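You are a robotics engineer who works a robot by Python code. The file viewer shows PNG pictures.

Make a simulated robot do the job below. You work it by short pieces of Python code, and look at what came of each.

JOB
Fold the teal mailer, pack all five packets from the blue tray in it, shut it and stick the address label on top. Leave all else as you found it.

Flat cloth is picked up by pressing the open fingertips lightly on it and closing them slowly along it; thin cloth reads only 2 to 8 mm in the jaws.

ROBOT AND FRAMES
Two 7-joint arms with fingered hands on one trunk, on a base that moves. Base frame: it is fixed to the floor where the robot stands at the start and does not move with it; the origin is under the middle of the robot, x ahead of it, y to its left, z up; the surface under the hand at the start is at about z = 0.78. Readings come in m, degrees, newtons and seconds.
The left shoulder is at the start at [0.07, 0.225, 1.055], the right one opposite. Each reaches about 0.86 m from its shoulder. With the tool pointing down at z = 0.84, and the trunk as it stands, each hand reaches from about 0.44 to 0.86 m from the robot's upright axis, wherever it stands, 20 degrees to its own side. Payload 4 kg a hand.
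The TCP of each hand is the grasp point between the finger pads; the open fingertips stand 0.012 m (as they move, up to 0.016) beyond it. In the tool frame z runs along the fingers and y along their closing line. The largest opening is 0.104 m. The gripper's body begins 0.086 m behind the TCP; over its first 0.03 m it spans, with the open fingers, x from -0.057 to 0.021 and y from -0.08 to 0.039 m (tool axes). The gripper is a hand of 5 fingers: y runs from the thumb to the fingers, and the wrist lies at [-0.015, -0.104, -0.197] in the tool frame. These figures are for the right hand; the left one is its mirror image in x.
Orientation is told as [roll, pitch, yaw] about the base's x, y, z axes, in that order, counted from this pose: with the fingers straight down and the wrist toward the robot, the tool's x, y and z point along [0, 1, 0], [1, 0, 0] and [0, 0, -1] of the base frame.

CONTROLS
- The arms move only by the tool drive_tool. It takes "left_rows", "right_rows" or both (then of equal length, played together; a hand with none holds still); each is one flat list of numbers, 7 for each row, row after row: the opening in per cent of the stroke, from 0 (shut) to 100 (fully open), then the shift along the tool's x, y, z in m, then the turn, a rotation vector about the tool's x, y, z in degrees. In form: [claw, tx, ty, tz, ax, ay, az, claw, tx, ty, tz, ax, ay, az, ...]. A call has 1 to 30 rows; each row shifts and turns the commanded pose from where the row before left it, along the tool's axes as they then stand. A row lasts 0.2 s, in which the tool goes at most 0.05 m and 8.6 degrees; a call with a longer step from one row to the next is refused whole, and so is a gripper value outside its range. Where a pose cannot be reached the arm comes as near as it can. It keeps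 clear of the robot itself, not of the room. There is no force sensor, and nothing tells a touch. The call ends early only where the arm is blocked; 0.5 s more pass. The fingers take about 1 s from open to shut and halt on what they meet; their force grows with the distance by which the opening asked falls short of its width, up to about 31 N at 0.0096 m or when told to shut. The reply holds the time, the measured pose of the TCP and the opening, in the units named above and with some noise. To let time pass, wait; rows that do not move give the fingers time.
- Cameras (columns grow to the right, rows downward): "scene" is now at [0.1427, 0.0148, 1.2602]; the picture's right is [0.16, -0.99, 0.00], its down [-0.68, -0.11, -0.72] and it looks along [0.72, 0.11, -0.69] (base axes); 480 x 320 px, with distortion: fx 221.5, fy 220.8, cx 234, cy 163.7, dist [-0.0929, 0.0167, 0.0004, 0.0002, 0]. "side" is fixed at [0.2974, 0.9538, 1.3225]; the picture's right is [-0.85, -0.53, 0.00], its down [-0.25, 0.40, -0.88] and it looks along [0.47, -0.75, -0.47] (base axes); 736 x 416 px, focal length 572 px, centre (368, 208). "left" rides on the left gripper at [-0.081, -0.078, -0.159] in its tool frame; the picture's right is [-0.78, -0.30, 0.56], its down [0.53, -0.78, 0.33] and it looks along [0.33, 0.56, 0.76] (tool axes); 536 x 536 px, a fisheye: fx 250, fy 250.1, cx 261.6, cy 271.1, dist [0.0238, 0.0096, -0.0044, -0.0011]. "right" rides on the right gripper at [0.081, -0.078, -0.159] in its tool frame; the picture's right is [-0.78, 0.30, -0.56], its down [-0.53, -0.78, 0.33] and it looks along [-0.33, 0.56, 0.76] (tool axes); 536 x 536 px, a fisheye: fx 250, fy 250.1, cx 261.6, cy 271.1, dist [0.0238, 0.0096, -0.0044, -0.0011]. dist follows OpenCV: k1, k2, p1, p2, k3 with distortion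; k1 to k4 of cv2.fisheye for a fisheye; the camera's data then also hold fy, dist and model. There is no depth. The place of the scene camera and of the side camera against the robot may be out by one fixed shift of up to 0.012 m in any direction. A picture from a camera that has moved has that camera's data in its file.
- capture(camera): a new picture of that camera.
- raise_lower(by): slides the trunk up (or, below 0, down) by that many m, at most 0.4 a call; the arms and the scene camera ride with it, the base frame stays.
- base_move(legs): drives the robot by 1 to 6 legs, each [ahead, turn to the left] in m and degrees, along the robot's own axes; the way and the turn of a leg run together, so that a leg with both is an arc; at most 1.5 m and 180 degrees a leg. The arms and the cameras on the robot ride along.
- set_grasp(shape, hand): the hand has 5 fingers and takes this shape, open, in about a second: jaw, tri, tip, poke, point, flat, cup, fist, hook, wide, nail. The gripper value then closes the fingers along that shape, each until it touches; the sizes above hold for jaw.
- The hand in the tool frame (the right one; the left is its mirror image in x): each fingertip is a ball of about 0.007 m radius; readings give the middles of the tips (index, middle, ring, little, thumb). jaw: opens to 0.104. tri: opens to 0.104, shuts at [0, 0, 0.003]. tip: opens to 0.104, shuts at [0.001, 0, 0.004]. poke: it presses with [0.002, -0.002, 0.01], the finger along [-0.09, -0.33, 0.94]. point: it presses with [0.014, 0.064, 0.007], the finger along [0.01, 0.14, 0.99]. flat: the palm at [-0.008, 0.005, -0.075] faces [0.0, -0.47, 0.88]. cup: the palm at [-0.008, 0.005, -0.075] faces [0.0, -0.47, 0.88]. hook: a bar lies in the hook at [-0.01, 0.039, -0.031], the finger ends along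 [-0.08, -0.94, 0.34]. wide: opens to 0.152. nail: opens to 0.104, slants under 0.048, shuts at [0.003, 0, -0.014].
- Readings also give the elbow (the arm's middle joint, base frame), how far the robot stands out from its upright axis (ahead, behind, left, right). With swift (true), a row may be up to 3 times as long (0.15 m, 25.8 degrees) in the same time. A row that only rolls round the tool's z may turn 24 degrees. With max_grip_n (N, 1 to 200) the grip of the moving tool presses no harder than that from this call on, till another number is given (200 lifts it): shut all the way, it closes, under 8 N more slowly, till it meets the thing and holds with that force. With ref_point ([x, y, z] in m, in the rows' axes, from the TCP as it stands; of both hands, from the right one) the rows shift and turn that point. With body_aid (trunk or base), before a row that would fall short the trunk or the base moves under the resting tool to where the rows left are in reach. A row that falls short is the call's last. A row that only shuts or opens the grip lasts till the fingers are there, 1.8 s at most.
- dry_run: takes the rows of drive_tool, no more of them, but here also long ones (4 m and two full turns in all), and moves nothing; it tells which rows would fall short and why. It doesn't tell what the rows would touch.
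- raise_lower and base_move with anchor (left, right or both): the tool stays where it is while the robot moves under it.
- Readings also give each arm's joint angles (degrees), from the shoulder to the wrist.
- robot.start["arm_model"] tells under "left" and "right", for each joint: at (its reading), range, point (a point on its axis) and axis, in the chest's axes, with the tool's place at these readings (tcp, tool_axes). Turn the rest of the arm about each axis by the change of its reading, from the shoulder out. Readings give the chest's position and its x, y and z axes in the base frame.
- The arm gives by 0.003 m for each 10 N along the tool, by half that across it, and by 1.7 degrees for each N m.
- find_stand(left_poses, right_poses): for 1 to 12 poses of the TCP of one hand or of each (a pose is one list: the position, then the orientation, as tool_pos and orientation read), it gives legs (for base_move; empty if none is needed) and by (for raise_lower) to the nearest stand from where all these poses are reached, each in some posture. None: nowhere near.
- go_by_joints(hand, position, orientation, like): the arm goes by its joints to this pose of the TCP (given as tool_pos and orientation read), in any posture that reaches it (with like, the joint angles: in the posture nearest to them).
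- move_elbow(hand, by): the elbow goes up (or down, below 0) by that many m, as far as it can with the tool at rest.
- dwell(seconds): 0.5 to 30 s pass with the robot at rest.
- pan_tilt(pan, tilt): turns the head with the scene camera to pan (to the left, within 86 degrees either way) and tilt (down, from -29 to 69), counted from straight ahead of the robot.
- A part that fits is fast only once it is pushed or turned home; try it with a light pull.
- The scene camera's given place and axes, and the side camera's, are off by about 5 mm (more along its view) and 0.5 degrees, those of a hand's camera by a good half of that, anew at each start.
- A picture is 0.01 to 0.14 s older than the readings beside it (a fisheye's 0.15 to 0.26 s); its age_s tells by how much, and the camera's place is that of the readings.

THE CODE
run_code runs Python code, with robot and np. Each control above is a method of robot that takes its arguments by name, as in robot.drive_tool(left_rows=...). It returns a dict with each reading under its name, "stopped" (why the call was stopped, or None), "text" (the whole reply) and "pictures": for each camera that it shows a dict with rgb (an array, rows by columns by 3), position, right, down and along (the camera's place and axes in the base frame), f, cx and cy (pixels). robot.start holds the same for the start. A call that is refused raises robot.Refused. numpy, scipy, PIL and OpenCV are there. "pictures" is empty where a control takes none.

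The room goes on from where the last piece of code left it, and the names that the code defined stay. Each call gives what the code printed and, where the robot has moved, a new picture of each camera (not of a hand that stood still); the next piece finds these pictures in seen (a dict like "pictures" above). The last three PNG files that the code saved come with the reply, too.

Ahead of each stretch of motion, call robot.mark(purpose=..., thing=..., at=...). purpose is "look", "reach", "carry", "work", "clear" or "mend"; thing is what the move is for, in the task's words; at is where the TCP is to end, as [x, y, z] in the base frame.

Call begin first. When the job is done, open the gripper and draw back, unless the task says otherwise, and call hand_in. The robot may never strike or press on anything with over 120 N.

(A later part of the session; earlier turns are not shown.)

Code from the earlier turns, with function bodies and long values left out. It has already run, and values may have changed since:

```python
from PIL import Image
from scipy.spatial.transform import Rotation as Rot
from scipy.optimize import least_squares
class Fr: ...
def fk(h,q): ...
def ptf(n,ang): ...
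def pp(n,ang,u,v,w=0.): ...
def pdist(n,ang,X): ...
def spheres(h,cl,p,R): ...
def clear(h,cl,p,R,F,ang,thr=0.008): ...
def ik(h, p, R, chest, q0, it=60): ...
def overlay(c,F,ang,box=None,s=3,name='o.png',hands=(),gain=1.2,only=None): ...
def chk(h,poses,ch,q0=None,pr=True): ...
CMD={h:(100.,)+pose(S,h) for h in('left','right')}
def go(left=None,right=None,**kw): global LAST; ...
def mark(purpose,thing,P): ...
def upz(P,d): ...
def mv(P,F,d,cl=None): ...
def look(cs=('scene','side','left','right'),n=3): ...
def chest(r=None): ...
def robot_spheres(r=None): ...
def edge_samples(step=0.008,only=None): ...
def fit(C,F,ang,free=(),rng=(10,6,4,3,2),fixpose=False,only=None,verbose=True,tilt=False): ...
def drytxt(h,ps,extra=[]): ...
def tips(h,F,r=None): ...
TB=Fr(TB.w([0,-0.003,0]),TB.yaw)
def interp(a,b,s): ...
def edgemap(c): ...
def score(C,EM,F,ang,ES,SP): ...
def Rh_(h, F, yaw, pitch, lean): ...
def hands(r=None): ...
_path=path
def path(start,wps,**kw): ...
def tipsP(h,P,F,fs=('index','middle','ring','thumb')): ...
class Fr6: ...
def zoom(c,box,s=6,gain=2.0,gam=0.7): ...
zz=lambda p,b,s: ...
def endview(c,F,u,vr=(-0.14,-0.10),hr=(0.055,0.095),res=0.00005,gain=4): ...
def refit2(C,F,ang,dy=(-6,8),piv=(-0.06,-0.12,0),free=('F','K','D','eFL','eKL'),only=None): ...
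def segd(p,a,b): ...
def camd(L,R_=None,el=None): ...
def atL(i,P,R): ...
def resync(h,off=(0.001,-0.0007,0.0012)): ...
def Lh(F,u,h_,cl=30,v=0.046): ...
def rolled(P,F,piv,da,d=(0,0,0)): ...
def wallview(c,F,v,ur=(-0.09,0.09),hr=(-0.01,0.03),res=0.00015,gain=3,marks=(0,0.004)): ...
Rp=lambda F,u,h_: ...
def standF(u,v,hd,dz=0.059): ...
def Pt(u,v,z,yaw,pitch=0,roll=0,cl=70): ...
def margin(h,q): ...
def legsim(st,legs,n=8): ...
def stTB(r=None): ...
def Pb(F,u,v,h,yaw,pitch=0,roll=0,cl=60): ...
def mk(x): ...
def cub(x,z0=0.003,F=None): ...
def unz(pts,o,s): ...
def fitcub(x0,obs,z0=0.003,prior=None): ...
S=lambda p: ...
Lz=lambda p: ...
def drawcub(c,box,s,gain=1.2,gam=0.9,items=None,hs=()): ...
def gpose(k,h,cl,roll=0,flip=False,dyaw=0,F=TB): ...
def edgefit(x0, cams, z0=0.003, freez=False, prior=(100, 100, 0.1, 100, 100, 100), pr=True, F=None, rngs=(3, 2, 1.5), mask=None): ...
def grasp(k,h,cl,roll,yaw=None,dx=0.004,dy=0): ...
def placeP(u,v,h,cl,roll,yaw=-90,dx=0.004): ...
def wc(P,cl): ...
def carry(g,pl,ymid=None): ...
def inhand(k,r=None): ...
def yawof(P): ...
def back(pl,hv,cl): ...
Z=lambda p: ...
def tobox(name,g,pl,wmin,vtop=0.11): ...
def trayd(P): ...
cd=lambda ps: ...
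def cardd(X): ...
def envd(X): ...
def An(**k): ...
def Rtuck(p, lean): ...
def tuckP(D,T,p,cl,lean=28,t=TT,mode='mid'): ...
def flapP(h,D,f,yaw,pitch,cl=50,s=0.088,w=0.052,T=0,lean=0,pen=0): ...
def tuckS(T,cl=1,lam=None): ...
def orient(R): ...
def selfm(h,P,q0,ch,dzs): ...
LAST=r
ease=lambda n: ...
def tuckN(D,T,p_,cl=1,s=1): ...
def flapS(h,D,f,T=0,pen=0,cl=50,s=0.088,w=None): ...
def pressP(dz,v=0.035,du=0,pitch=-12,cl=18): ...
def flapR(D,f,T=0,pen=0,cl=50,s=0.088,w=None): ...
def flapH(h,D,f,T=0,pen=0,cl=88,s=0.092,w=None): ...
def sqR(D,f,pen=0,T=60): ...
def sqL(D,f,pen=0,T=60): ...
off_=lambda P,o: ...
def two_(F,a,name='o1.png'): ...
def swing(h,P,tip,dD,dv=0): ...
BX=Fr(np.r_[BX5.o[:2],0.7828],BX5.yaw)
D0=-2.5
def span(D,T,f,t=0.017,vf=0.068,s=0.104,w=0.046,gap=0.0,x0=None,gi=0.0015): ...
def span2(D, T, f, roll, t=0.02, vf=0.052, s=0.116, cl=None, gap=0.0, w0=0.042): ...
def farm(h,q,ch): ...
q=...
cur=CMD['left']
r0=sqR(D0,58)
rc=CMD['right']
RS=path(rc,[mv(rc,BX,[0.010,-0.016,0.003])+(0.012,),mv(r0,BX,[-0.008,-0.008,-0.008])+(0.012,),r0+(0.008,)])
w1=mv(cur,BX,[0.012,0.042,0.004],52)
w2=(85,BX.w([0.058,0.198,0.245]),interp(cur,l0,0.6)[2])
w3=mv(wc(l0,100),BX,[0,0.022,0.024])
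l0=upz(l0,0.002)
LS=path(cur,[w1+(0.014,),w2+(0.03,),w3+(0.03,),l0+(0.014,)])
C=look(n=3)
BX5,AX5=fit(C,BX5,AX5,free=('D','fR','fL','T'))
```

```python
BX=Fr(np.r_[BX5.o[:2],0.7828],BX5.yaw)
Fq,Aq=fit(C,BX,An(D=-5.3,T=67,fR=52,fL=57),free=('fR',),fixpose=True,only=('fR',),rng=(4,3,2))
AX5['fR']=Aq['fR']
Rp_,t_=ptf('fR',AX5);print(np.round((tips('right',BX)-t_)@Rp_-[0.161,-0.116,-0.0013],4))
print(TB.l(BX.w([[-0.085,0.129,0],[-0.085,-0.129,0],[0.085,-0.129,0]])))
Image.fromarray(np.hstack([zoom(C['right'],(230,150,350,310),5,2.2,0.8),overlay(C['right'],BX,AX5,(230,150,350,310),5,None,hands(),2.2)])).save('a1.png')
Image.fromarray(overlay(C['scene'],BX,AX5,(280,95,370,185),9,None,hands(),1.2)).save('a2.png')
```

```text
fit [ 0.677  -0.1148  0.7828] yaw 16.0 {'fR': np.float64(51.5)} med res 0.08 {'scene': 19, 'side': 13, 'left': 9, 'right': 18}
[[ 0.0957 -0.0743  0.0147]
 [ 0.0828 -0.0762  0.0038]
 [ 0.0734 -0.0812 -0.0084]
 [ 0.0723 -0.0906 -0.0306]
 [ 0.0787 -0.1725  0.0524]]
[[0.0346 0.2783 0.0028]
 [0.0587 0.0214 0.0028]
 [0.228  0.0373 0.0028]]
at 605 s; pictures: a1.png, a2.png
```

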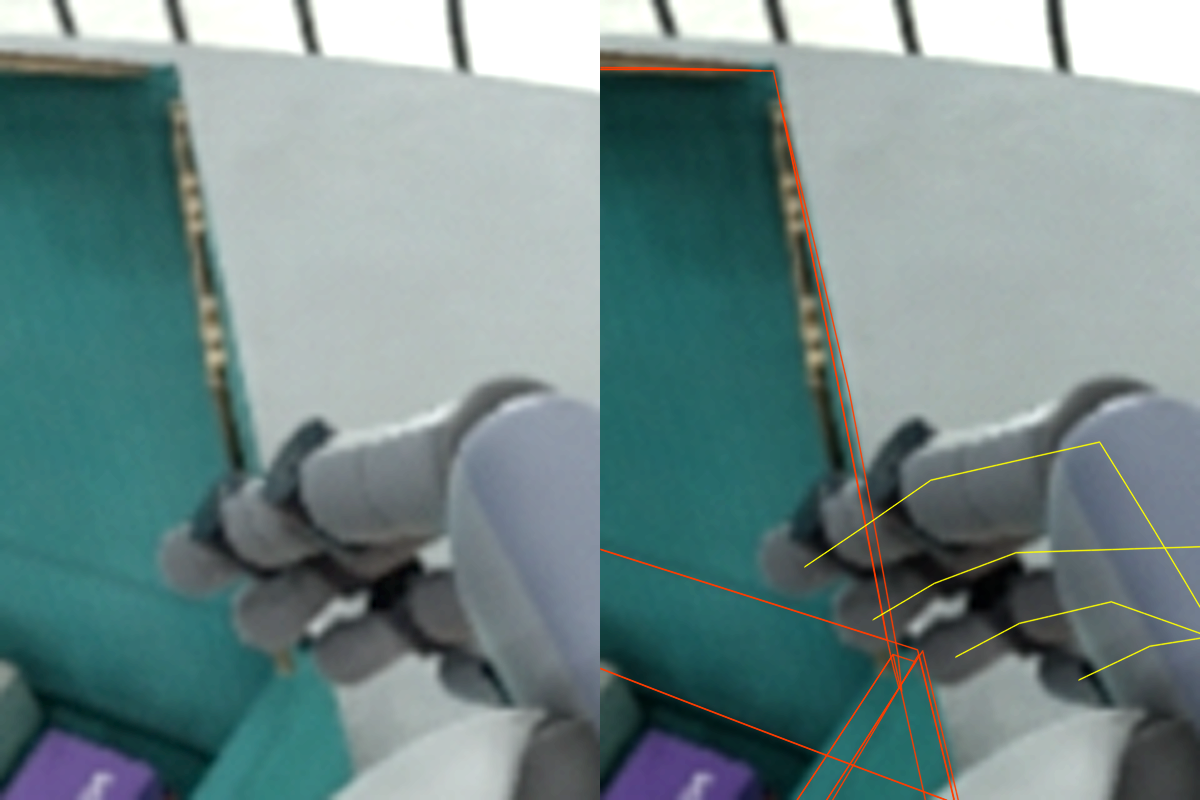

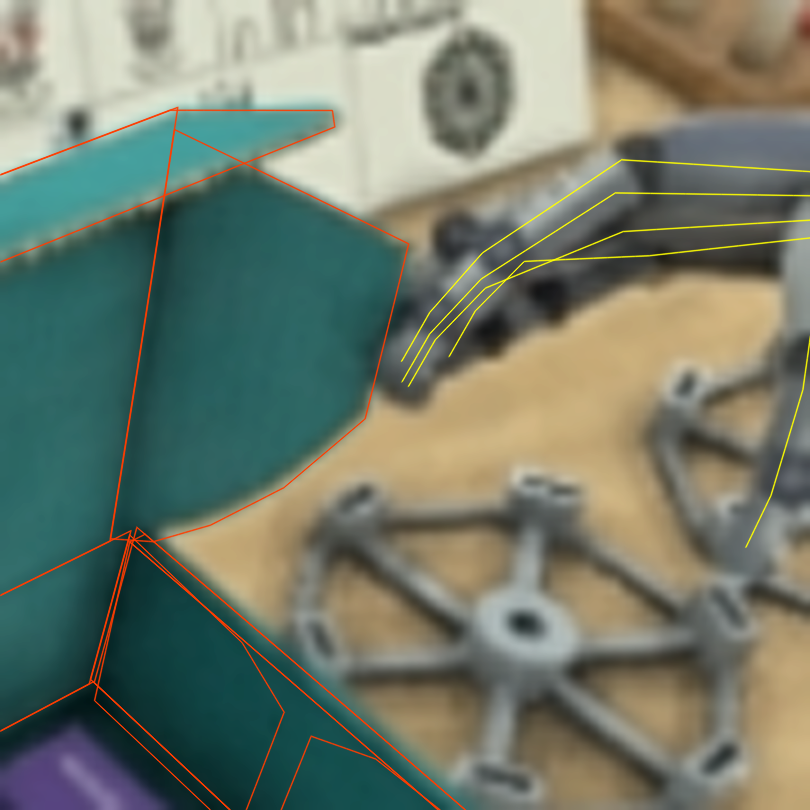

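```python
D0=-5.0;SC,WC=0.100,0.046
def sqR(D,f,pen=0,T=70): return flapP('right',D,f,np.interp(f,[50,96],[14,24]),2,88,SC,WC,T,50,pen)
rc=CMD['right'];r0=sqR(D0,60,-0.003)
RS=path(rc,[mv(rc,BX,[-0.010,-0.014,0])+(0.008,),mv(rc,BX,[-0.003,-0.030,0])+(0.01,),mv(r0,BX,[-0.012,-0.022,0])+(0.014,),r0+(0.012,)])
l0=span2(D0,70,54,-18)
LS=path(CMD['left'],[span2(D0,67,52,-18,gap=0.004)+(0.006,),l0+(0.004,)])
print(len(RS),len(LS),drytxt('right',RS+[sqR(D0,94),sqR(20,94),sqR(48,94)]),drytxt('left',LS))
for i,P in enumerate(RS): print(i,clear('right',*P,BX,An(D=D0,T=66,fR=52),0.012),clear('right',*P,BX,An(D=D0,T=66,fR=66),0.012))
chk('right',[r0,sqR(D0,94),sqR(20,94),sqR(48,94)],chest(),LAST['right_joint angles'])
print(clear('right',*sqR(48,94),BX,An(D=48,T=80,fR=94),0.02))
```

```text
8 3 every row is in reach every row is in reach
0 ['fR:middleT 7'] ['fR:indexT 7']
1 [] []
2 [] []
3 [] []
4 ['fR:indexT 10'] []
5 ['fR:indexT 6'] []
6 ['fR:indexT 3'] []
7 ['fR:indexT -4'] ['fR:indexT 8']
   [ 52.  54. -26.  61. 117. -98. -17.] err 0 mm 0 deg elbow [ 0.44 -0.38  1.  ]
   [  52.   53.  -27.   62.  118. -102.  -18.] err 0 mm 0 deg elbow [ 0.44 -0.37  1.  ]
   [ 42.  59. -24.  70. 122. -99. -21.] err 0 mm 0 deg elbow [ 0.4  -0.39  0.99]
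   [ 32.  62. -22.  72. 124. -96. -27.] err 0 mm 0 deg elbow [ 0.37 -0.4   0.99]
['eFR:ringT 19', 'sR:ringT 8', 'tR:ringT 8', 'iR:middleT 12', 'fR:indexT -0']
at 611 s; pictures: scene, side
```

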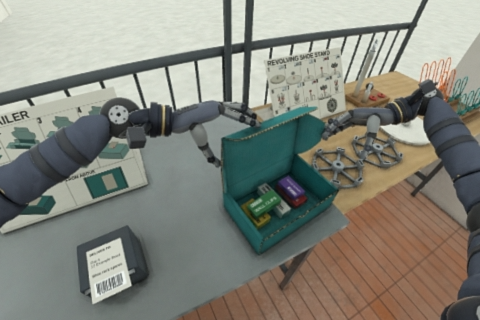

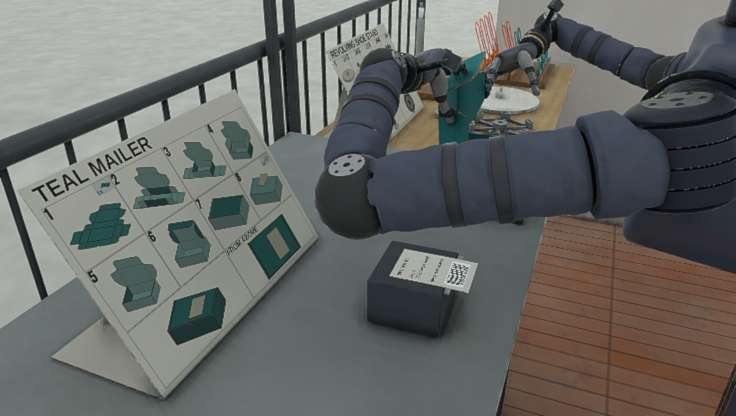

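```python
r0=sqR(D0,55,-0.003)
RS=path(rc,[mv(rc,BX,[-0.010,-0.014,0])+(0.008,),mv(rc,BX,[-0.003,-0.033,0])+(0.01,),mv(r0,BX,[-0.010,-0.022,0])+(0.014,),r0+(0.012,)])
LS=_path(CMD['left'],[span2(D0,67,52,-18,gap=0.004)+(0.006,),l0+(0.004,)],n=len(RS))
mark('mend','teal mailer: new hold on the lid and its flaps',r0)
r=go(left=LS,right=RS)
C=look(n=2)
BX5,AX5=fit(C,BX,An(D=-5,T=69,fR=60,fL=57),free=('D','fR','fL','T'))
BX5,AX5=fit(C,BX5,AX5,free=('D','fR','fL','T'))
print(BX.l(BX5.o),BX5.yaw-BX.yaw)
two_(BX5,AX5)
def onp(h,n,F,a):
    Rp_,t_=ptf(n,a);o={'fL':[0.161,0.116,-0.0013],'fR':[0.161,-0.116,-0.0013],'T':[0.321,0,-0.0013],'D':[0.161,0,-0.0013]}[n];return np.round((tips(h,F)-t_)@Rp_-o,4)
print(onp('right','fR',BX5,AX5)[0],onp('left','fL',BX5,AX5)[4],onp('left','T',BX5,AX5)[:3])
```

```text
t 614.0 rows 9
left pos [0.7166 0.0025 1.0133] err mm [ 1.1 -0.1  2.5] rot 0.5 w 0.0972 q [ 79.  34. -78. 103. 112. -28. -11.] elb [0.6168, 0.4926, 1.0647]
right pos [ 0.7345 -0.2757  0.9572] err mm [-1.4  0.6  0.3] rot 0.2 w 0.0903 q [ 51.  54. -25.  61. 116. -98. -16.] elb [0.4366, -0.3764, 1.0012]
fit [ 0.6764 -0.1146  0.7828] yaw 16.3 {'D': np.float64(-4.4), 'fR': np.float64(55.6), 'fL': np.float64(54.4), 'T': np.float64(65.5)} med res 0.23 {'scene': 496, 'side': 54, 'left': 438, 'right': 458}
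fit [ 0.676  -0.1147  0.7828] yaw 16.4 {'D': np.float64(-4.5), 'fR': np.float64(55.4), 'fL': np.float64(53.8), 'T': np.float64(65.3)} med res 0.22 {'scene': 499, 'side': 55, 'left': 436, 'right': 458}
[-0.001   0.0004  0.    ] 0.40677437273346584
[ 0.0997 -0.0459 -0.0102] [ 0.1188  0.04   -0.0104] [[ 0.034   0.0527 -0.0081]
 [ 0.0181  0.0497 -0.0127]
 [ 0.0032  0.0504 -0.0194]]
at 614 s; pictures: scene, right, left, side, o1.png
```

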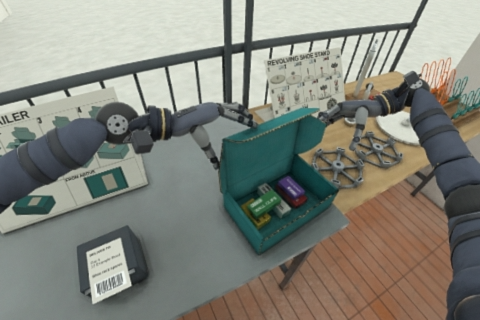

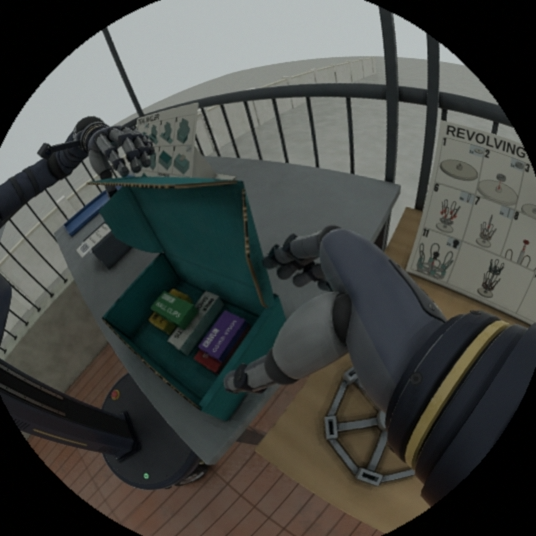

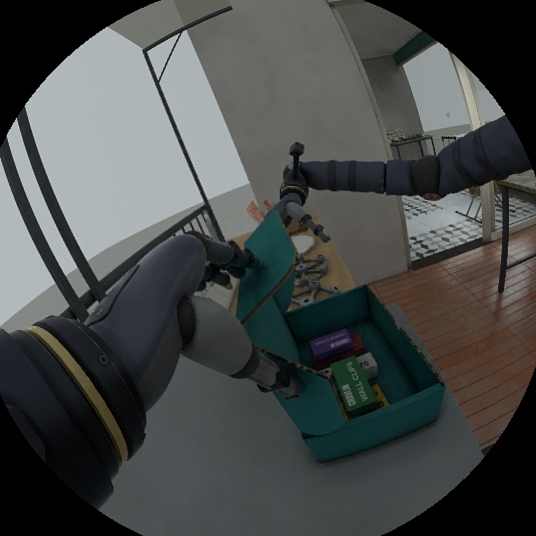

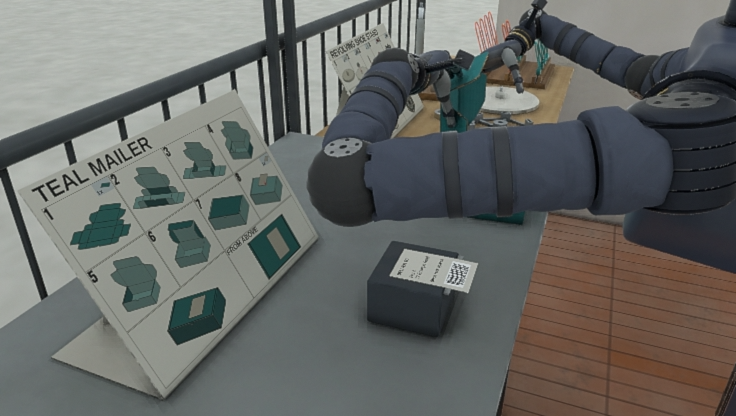

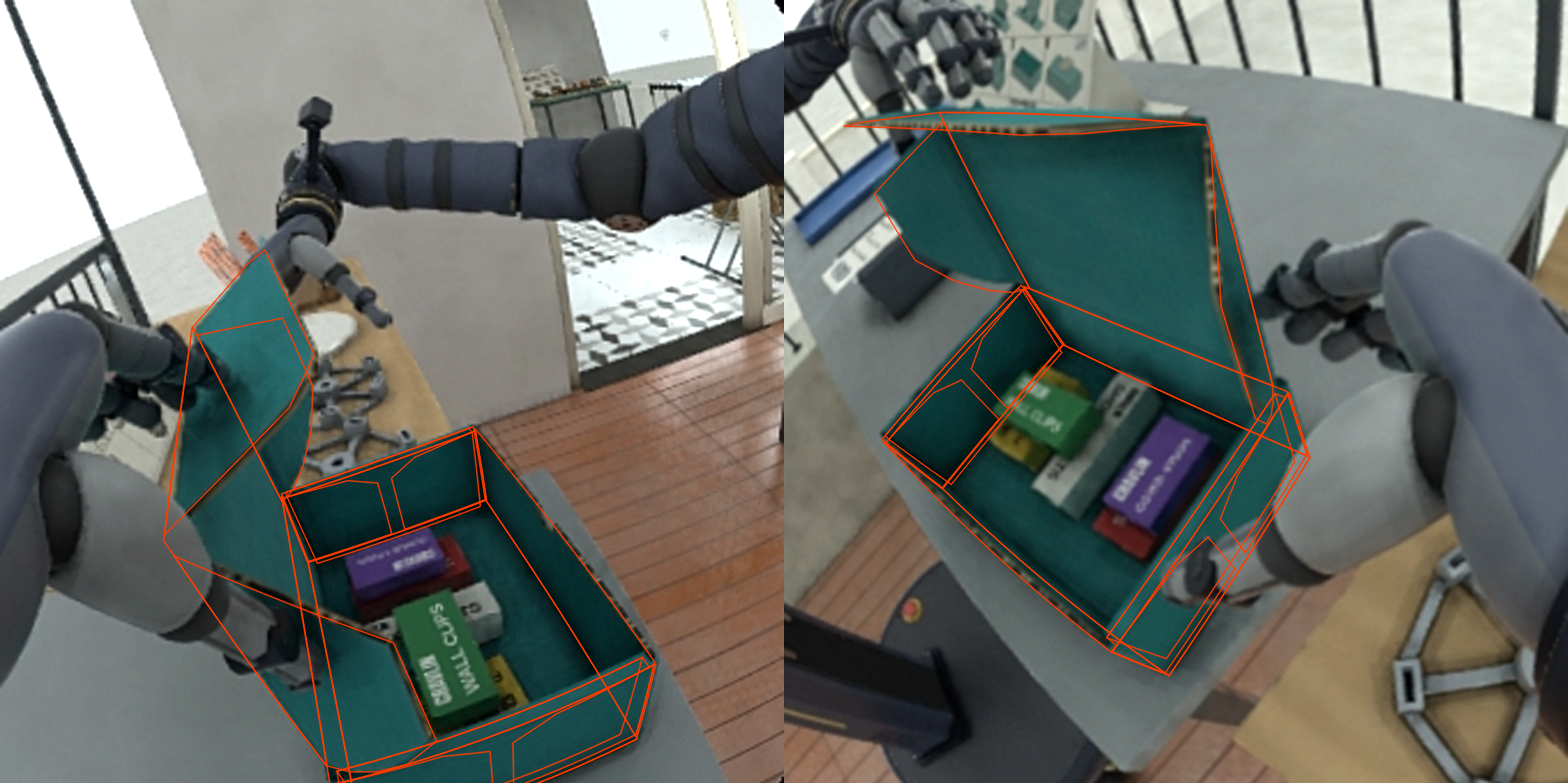

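```python
BX=Fr(np.r_[BX5.o[:2],0.7828],BX5.yaw);D0=-4.5
oL=np.array([-0.001,0,-0.003])
LS=[off_(span2(D0,70+13*min(1,e*2),54+42*e,-18+9*e),oL*min(1,e*3)) for e in ease(9)];RS=[sqR(D0,54+39*e) for e in ease(9)]
for e in ease(5):
    LS.append(off_(span2(D0+12.5*e,83,96,-9+8*e),oL));RS.append(sqR(D0+12.5*e,93))
print(drytxt('left',LS),drytxt('right',RS))
mark('work','teal mailer: squeeze the flaps in and lower the lid',LS[-1])
r=go(left=LS,right=RS)
C=look(n=2)
def bestfit(C,F,cands,free=('D','fR','fL','T')):
    EM={k:edgemap(c) for k,c in C.items()};SP=robot_spheres();ES=edge_samples(0.008);res=[]
    for a in cands:
        G_,a_=fit(C,F,a,free=free,verbose=False);G_,a_=fit(C,G_,a_,free=free,verbose=False);res.append((score(C,EM,G_,a_,ES,SP),G_,a_))
    res.sort(key=lambda t:-t[0])
    for s_,G_,a_ in res: print('score %.0f'%s_,np.round(F.l(G_.o),4),'dyaw %.1f'%(G_.yaw-F.yaw),{n:round(float(a_[n]),1) for n in free})
    return res[0][1:]
BX5,AX5=bestfit(C,BX,[An(D=8,T=80,fR=93,fL=93),An(D=-2,T=84,fR=93,fL=93)])
two_(BX5,AX5)
print(onp('right','fR',BX5,AX5)[0],onp('left','fL',BX5,AX5)[4],onp('left','T',BX5,AX5)[:3])
```

```text
every row is in reach every row is in reach
t 617.2 rows 14
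left pos [ 0.6757 -0.0234  0.9996] err mm [-0.8 -0.4  3.2] rot 0.3 w 0.0828 q [ 74.  32. -80. 122.  32. -30.  49.] elb [0.6101, 0.488, 1.0373]
right pos [ 0.6965 -0.2638  0.9483] err mm [-0.2 -0.3  1.2] rot 0.2 w 0.0909 q [  47.   56.  -25.   66.  120. -101.  -19.] elb [0.4209, -0.3825, 0.9978]
score 804 [-0.0002 -0.0022  0.    ] dyaw -0.4 {'D': 11.0, 'fR': 102.1, 'fL': 96.9, 'T': 71.1}
score 583 [-0.0005 -0.002   0.    ] dyaw -0.5 {'D': 2.6, 'fR': 98.5, 'fL': 83.0, 'T': 71.2}
[ 0.1017 -0.0399 -0.0121] [ 0.1168  0.0376 -0.0101] [[ 0.032   0.0512 -0.0067]
 [ 0.0152  0.0531 -0.01  ]
 [-0.0006  0.0598 -0.012 ]]
at 617 s; pictures: scene, right, left, side, o1.png
```

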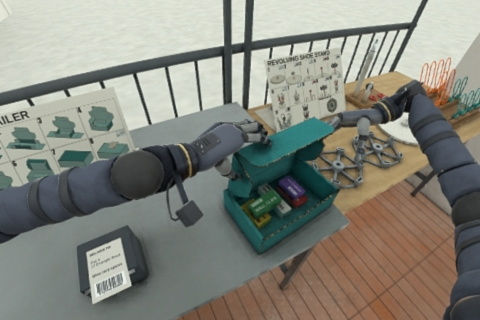

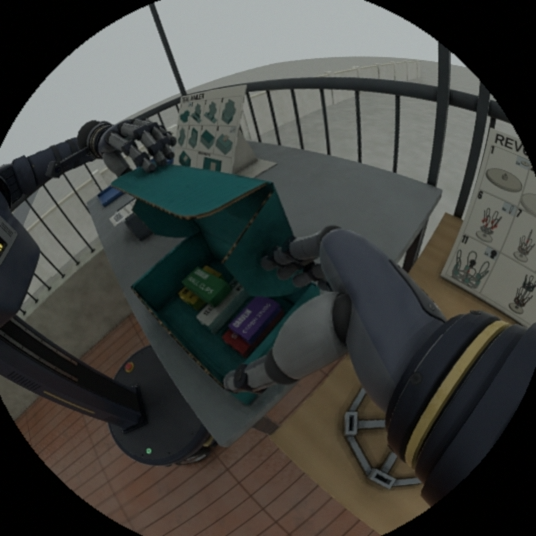

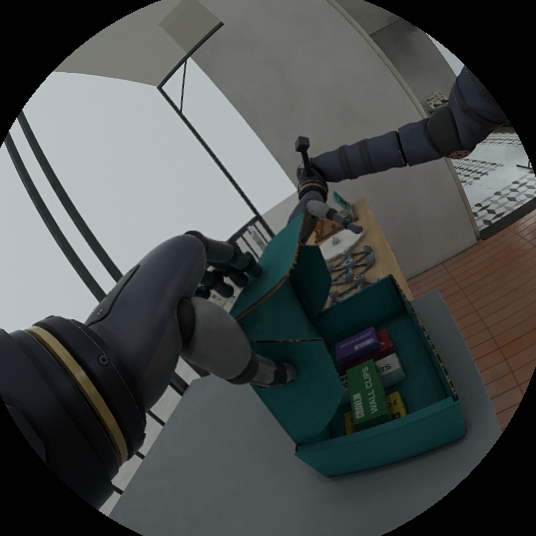

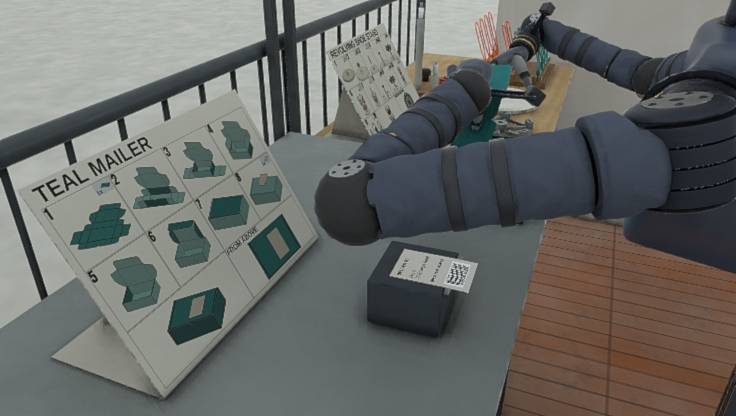

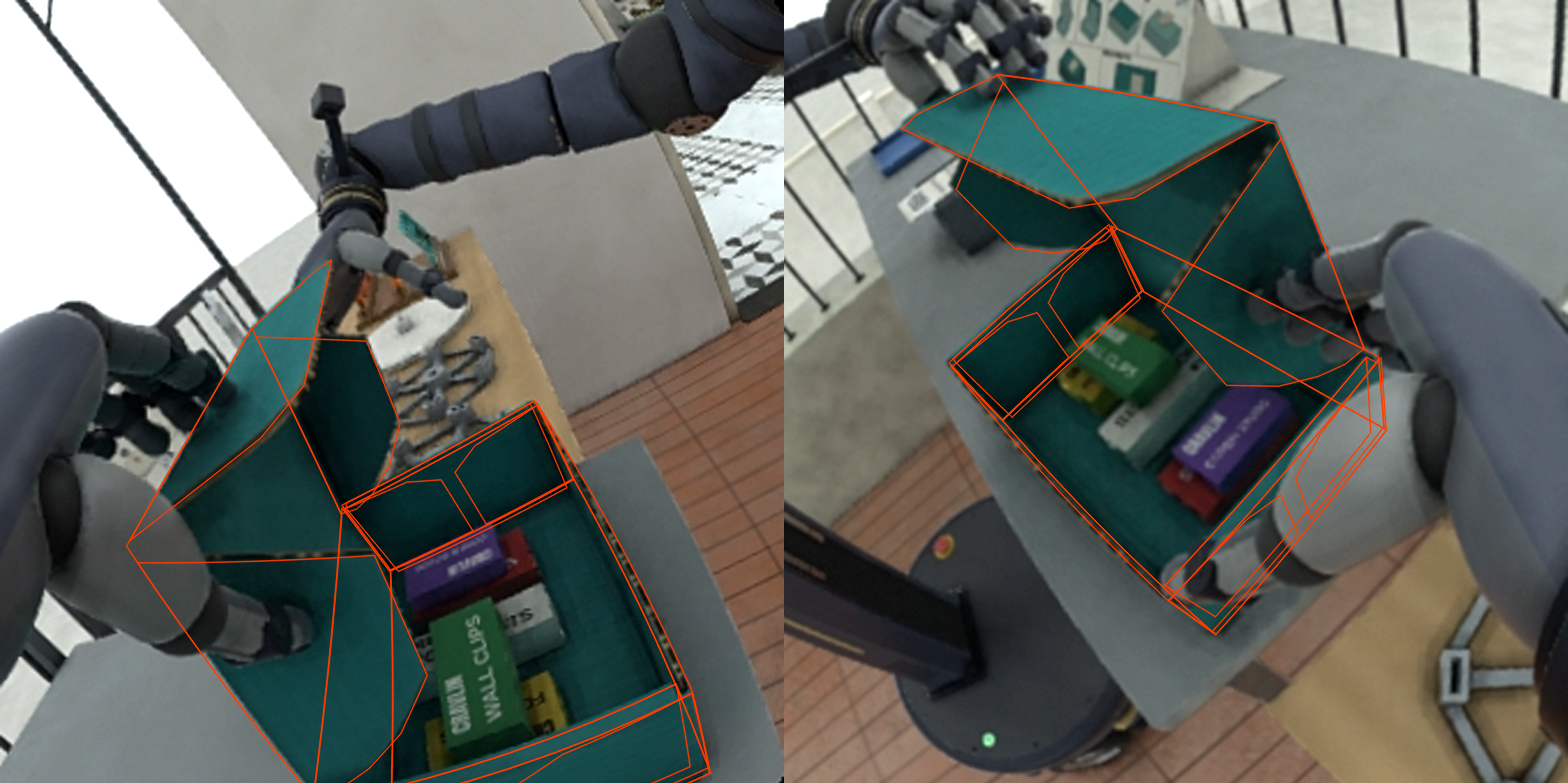

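```python
C=look()
from PIL import Image
Image.fromarray(C['scene']['rgb']).resize((960,640),Image.LANCZOS).save('a.png')
Image.fromarray(C['side']['rgb']).resize((1472,832),Image.LANCZOS).save('b.png')
two_(BX5,AX5)
```

```text
at 617 s; pictures: a.png, b.png, o1.png
```

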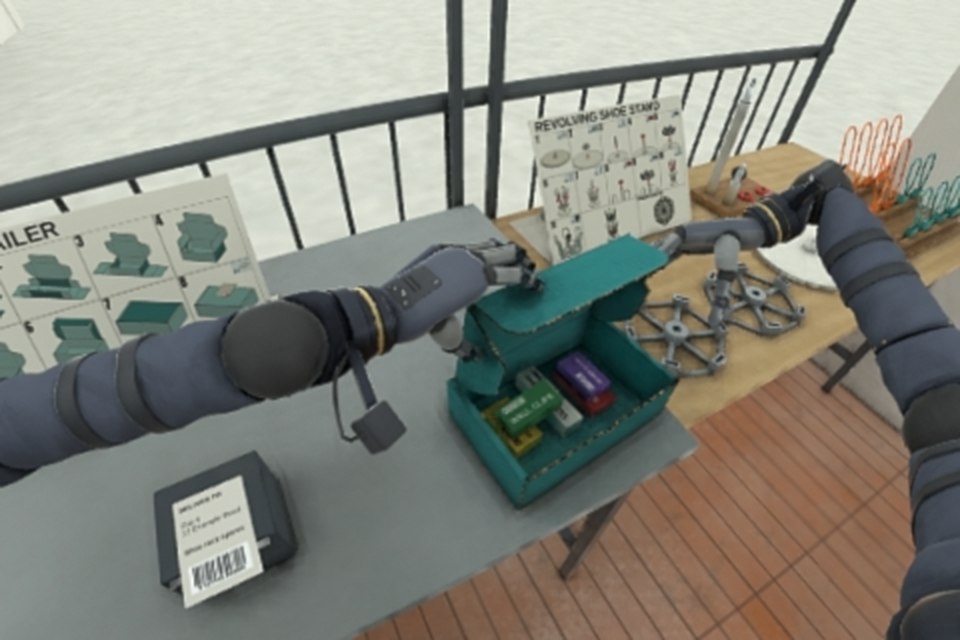

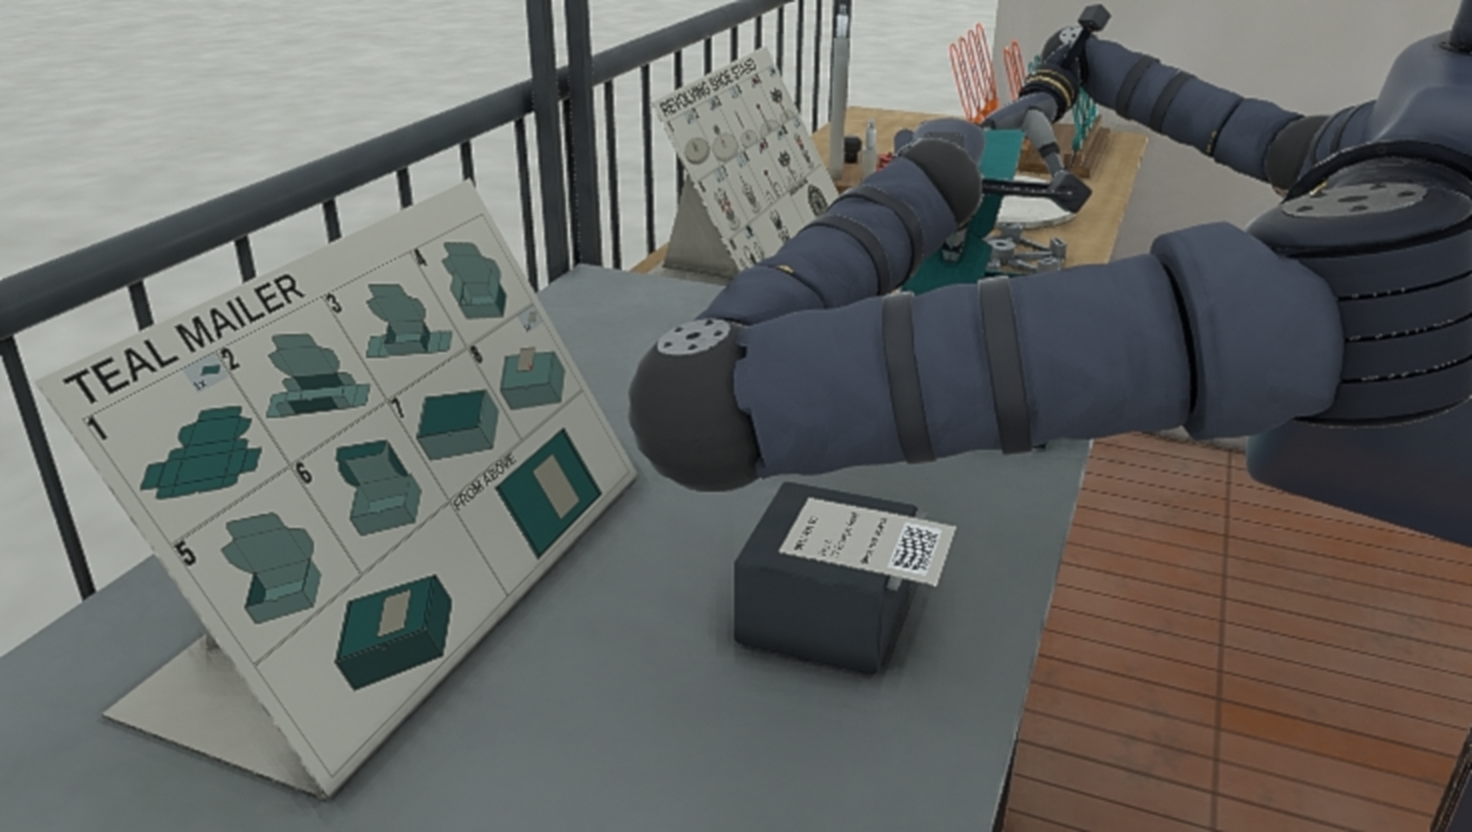

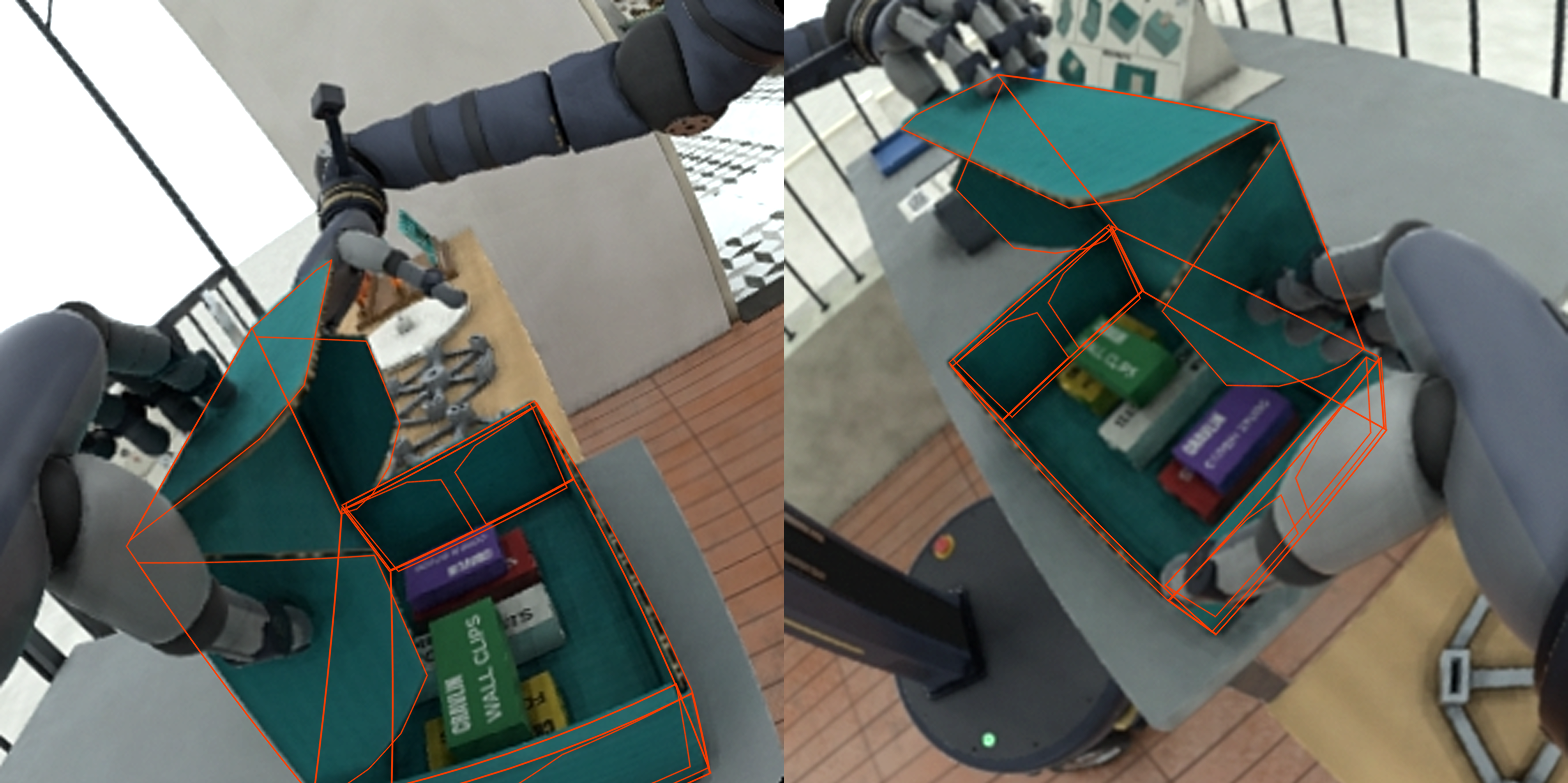

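```python
print(oL)
print('left on T',onp('left','T',BX5,AX5));print('left on fL',onp('left','fL',BX5,AX5));print('right on fR',onp('right','fR',BX5,AX5))
ch=chest();q=np.array(LAST['left_joint angles']);qr=np.array(LAST['right_joint angles'])
for D,roll in [(8,-1),(16,4),(24,9),(32,14),(40,19),(48,24),(54,28),(60,32)]:
    P=off_(span2(D,82,96,roll),oL);q,ep,er,el=ik('left',P[1],P[2],ch,q)
    a=An(D=D+2,T=76,fL=96,fR=98)
    Pr=sqR(D,93);qr,ep2,er2,el2=ik('right',Pr[1],Pr[2],ch,qr)
    print(D,'cl %.0f'%P[0],np.round(q),'%.0f'%ep,'farm %.0f'%(farm('left',q,ch)*1000),clear('left',*P,BX5,a),'|',np.round(qr),'%.0f'%ep2,clear('right',*Pr,BX5,a))
    print('    ',np.round(tipsP('left',P,BX5),3).tolist())
```

```text
[-0.001  0.    -0.003]
left on T [[ 0.032   0.0512 -0.0067]
 [ 0.0152  0.0531 -0.01  ]
 [-0.0006  0.0598 -0.012 ]
 [-0.0139  0.0685 -0.0252]
 [ 0.0225  0.1215  0.0533]]
left on fL [[ 0.1766  0.0357  0.0609]
 [ 0.1744  0.0187  0.0611]
 [ 0.1712  0.0023  0.0564]
 [ 0.1793 -0.0154  0.0497]
 [ 0.1168  0.0376 -0.0101]]
right on fR [[ 0.1017 -0.0399 -0.0121]
 [ 0.0889 -0.0345 -0.0199]
 [ 0.0789 -0.029  -0.0312]
 [ 0.076  -0.015  -0.0507]
 [ 0.1138 -0.1222 -0.0777]]
8 cl 73 [ 73.  32. -79. 122.  31. -30.  49.] 0 farm 139 ['D:ringT 1', 'T:indexT -4', 'fL:thumbT 2'] | [  47.   56.  -25.   66.  120. -101.  -19.] 0 ['fR:indexT 1']
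     [[0.023, 0.054, 0.241], [0.04, 0.055, 0.24], [0.057, 0.058, 0.244], [0.023, 0.123, 0.182]]
16 cl 73 [ 71.  31. -80. 125.  26. -31.  47.] 0 farm 128 ['D:ringT 1', 'T:middleT -3', 'fL:thumbT 2'] | [  44.   58.  -24.   68.  121. -100.  -20.] 0 ['fR:indexT 1']
     [[0.0, 0.055, 0.232], [0.017, 0.055, 0.233], [0.034, 0.057, 0.237], [0.008, 0.123, 0.173]]
24 cl 73 [ 69.  30. -82. 126.  21. -32.  44.] 0 farm 117 ['D:ringT -0', 'T:middleT -3', 'fL:thumbT 2'] | [ 40.  60. -23.  70. 122. -99. -22.] 0 ['fR:indexT 1']
     [[-0.021, 0.055, 0.22], [-0.004, 0.054, 0.222], [0.012, 0.056, 0.228], [-0.006, 0.122, 0.162]]
32 cl 73 [ 68.  30. -84. 128.  17. -32.  41.] 0 farm 108 ['D:ringT -1', 'T:middleT -3', 'fL:thumbT 2'] | [ 37.  61. -23.  71. 123. -98. -23.] 0 ['fR:indexT 1']
     [[-0.041, 0.056, 0.205], [-0.024, 0.054, 0.209], [-0.008, 0.056, 0.216], [-0.017, 0.122, 0.149]]
40 cl 73 [ 67.  29. -86. 128.  13. -32.  38.] 0 farm 99 ['D:ringT -1', 'T:middleT -2', 'fL:thumbT 2'] | [ 34.  61. -22.  71. 124. -97. -25.] 0 ['fR:indexT 1']
     [[-0.058, 0.056, 0.187], [-0.042, 0.054, 0.192], [-0.027, 0.055, 0.201], [-0.027, 0.122, 0.134]]
48 cl 73 [ 66.  28. -89. 129.   9. -33.  35.] 0 farm 91 ['D:ringT -2', 'T:ringT -2', 'fL:thumbT 2'] | [ 32.  62. -22.  71. 124. -96. -27.] 0 ['sR:ringT 7', 'tR:ringT 7', 'fR:indexT 1']
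     [[-0.073, 0.057, 0.168], [-0.057, 0.054, 0.174], [-0.043, 0.054, 0.184], [-0.035, 0.122, 0.118]]
54 cl 72 [ 65.  27. -91. 128.   7. -33.  33.] 0 farm 85 ['D:ringT -2', 'T:ringT -2', 'fL:thumbT 2'] | [ 31.  61. -22.  71. 124. -96. -29.] 0 ['sR:middleT -2', 'tR:middleT -2', 'iR:middleT 2', 'fR:indexT 1']
     [[-0.082, 0.057, 0.152], [-0.067, 0.054, 0.159], [-0.053, 0.054, 0.17], [-0.04, 0.122, 0.105]]
60 cl 72 [ 65.  26. -93. 128.   4. -34.  30.] 0 farm 79 ['sL:thumbT 8', 'tL:thumbT 7', 'iL:thumbT 7', 'D:ringT -3', 'T:ringT -3', 'fL:thumbT 2'] | [ 30.  61. -22.  70. 123. -95. -30.] 0 ['eFR:middleT -2', 'sR:middleT -7', 'tR:middleT -3', 'iR:middleT 0', 'fR:indexT 1']
     [[-0.089, 0.057, 0.134], [-0.075, 0.054, 0.143], [-0.062, 0.053, 0.155], [-0.043, 0.122, 0.093]]
at 617 s; pictures: none, as the robot has not moved
```

```python
def rollD(D): return np.interp(D,[8,48],[-1,24])
Ds=8+(28-8)*ease(8)
L=[off_(span2(D,np.interp(D,[8,28],[83,82]),96,rollD(D)),oL) for D in Ds]
cl0=CMD['left'][0];print(cl0,[round(p[0],1) for p in L])
L=[wc(p,cl0) for p in L]
R_=[sqR(D+np.interp(D,[8,28],[0,2]),93) for D in Ds]
print(np.round((L[0][1]-CMD['left'][1])*1000,1),np.round((R_[0][1]-CMD['right'][1])*1000,1))
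mark('work','lid of the teal mailer',L[-1])
r=go(L,R_)
C=look()
BX6,AX6=bestfit(C,BX5,[An(D=30,T=72,fL=96,fR=100),An(D=26,T=80,fL=96,fR=96)])
two_(BX6,AX6)
```

```text
72.44768331066 [np.float64(72.5), np.float64(72.5), np.float64(72.5), np.float64(72.6), np.float64(72.6), np.float64(72.7), np.float64(72.7), np.float64(72.7)]
[-3.9 -1.1 -1.6] [-2.8 -0.8 -2. ]
t 619.3 rows 8
left pos [ 0.6335 -0.0357  0.9731] err mm [ 0.2 -0.5  3.4] rot 0.4 w 0.0702 q [ 68.  30. -82. 127.  20. -32.  43.] elb [0.6089, 0.4754, 1.0091]
right pos [ 0.6676 -0.2723  0.9186] err mm [-0.  -0.2  0.6] rot 0.1 w 0.0898 q [ 38.  60. -22.  71. 123. -98. -23.] elb [0.3896, -0.395, 0.9929]
score 543 [-0.001   0.0006  0.    ] dyaw 0.7 {'D': 30.0, 'fR': 101.2, 'fL': 99.7, 'T': 72.9}
score 543 [-0.001   0.0006  0.    ] dyaw 0.7 {'D': 30.0, 'fR': 101.2, 'fL': 99.6, 'T': 73.1}
at 619 s; pictures: scene, right, left, side, o1.png
```

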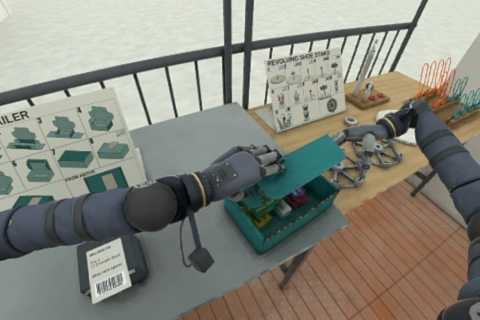

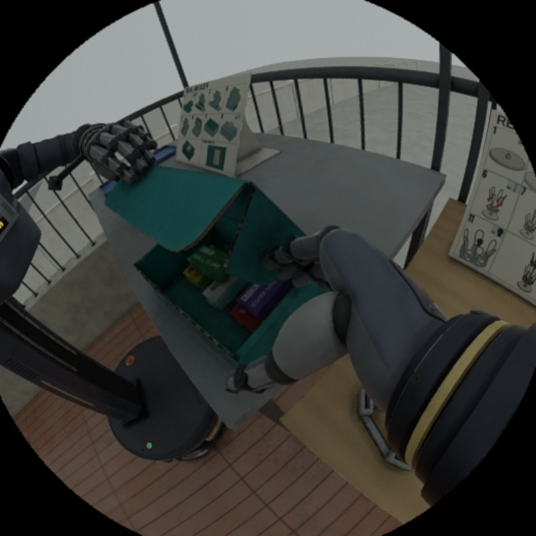

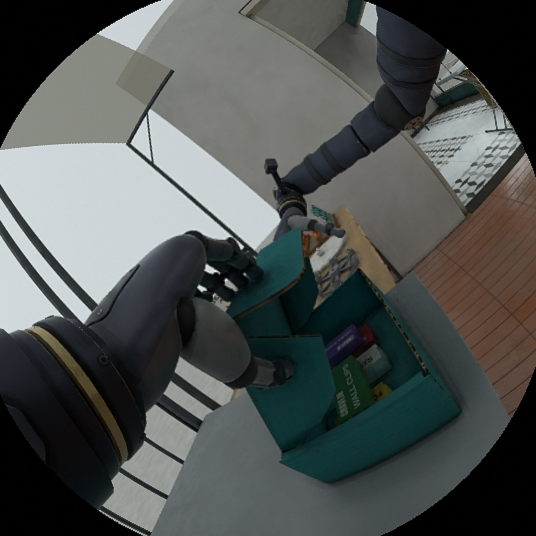

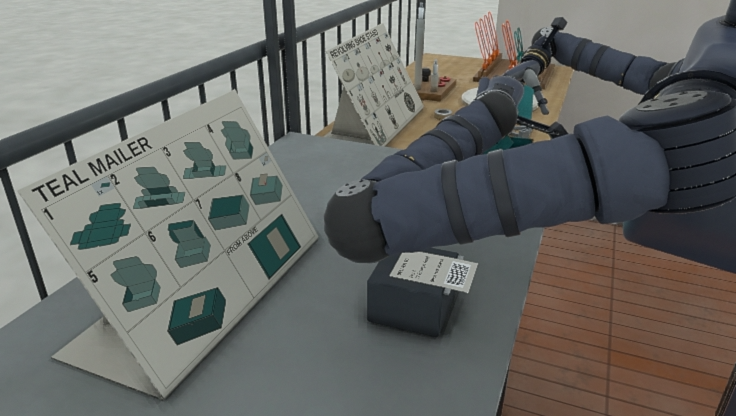

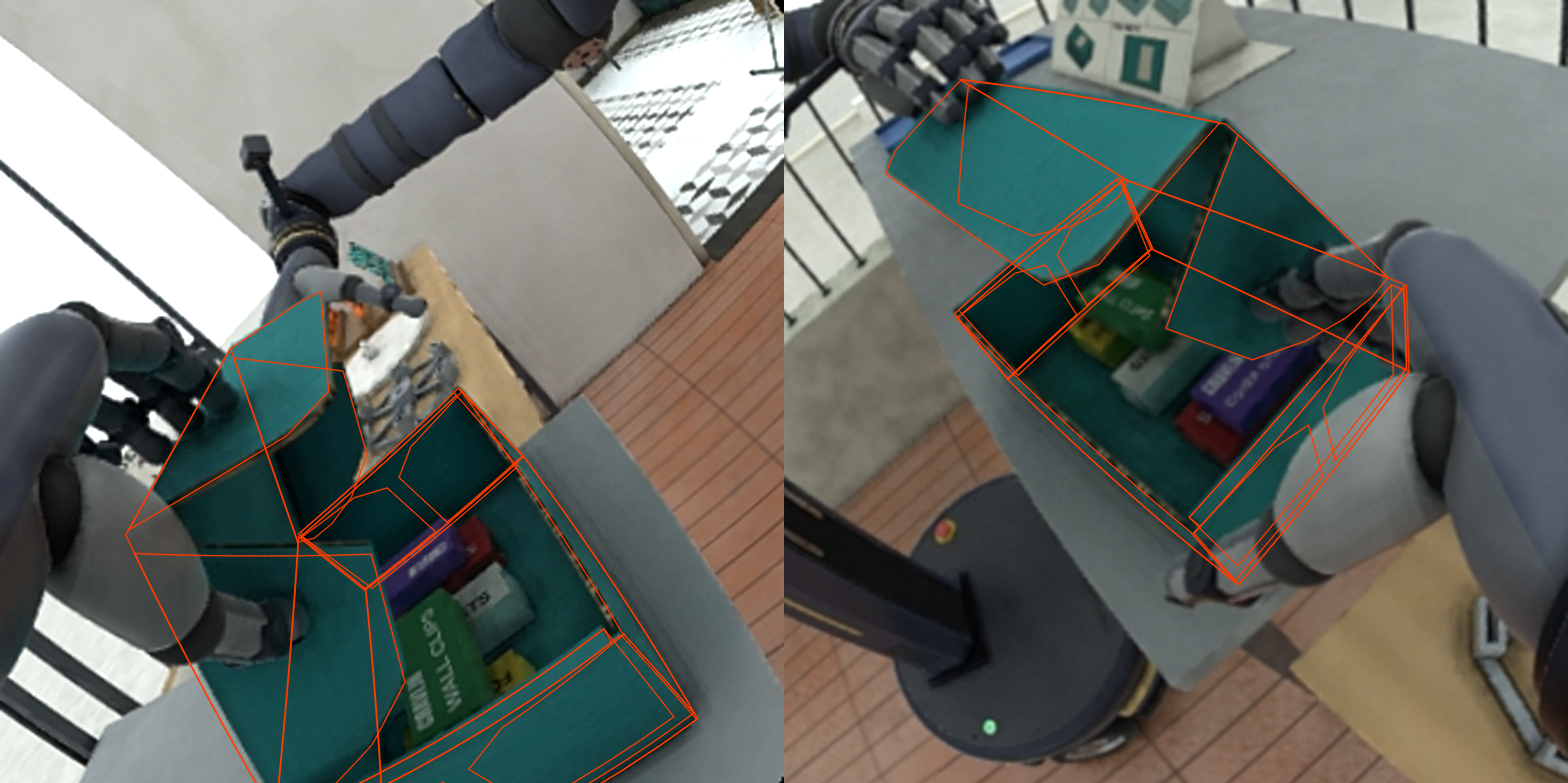

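```python
Ds=28+(48-28)*ease(8)
L=[wc(off_(span2(D,82,96,rollD(D)),oL),cl0) for D in Ds]
R_=[sqR(D+np.interp(D,[28,48],[2,-1]),93) for D in Ds]
mark('work','lid of the teal mailer',L[-1])
r=go(L,R_)
C=look()
BX7,AX7=bestfit(C,BX6,[An(D=50,T=72,fL=98,fR=100),An(D=46,T=80,fL=96,fR=96)],free=('D','fR','fL','T','F'))
two_(BX7,AX7)
print(tips('left',BX7).round(3),tips('right',BX7).round(3))
```

```text
t 621.4 rows 8
left pos [ 0.6013 -0.0439  0.9329] err mm [-0.1  0.2  3.9] rot 0.4 w 0.0743 q [ 67.  28. -89. 129.  10. -32.  36.] elb [0.6099, 0.4606, 0.9944]
right pos [ 0.6525 -0.2761  0.8893] err mm [-1.1  0.1  0.5] rot 0.2 w 0.0902 q [ 32.  61. -21.  72. 123. -97. -27.] elb [0.3723, -0.3924, 0.9853]
score 448 [ 0.0001 -0.0007  0.    ] dyaw 0.1 {'D': 50.3, 'fR': 102.7, 'fL': 102.8, 'T': 68.3, 'F': 89.5}
score 431 [-0.001  -0.0003  0.    ] dyaw 0.3 {'D': 50.0, 'fR': 102.6, 'fL': 101.4, 'T': 69.3, 'F': 90.4}
[[-0.07   0.059  0.171]
 [-0.055  0.054  0.179]
 [-0.04   0.059  0.185]
 [-0.028  0.065  0.199]
 [-0.032  0.122  0.121]] [[-0.022 -0.118  0.111]
 [-0.017 -0.128  0.097]
 [-0.013 -0.14   0.088]
 [-0.003 -0.162  0.087]
 [-0.119 -0.164  0.103]]
at 621 s; pictures: scene, right, left, side, o1.png
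```

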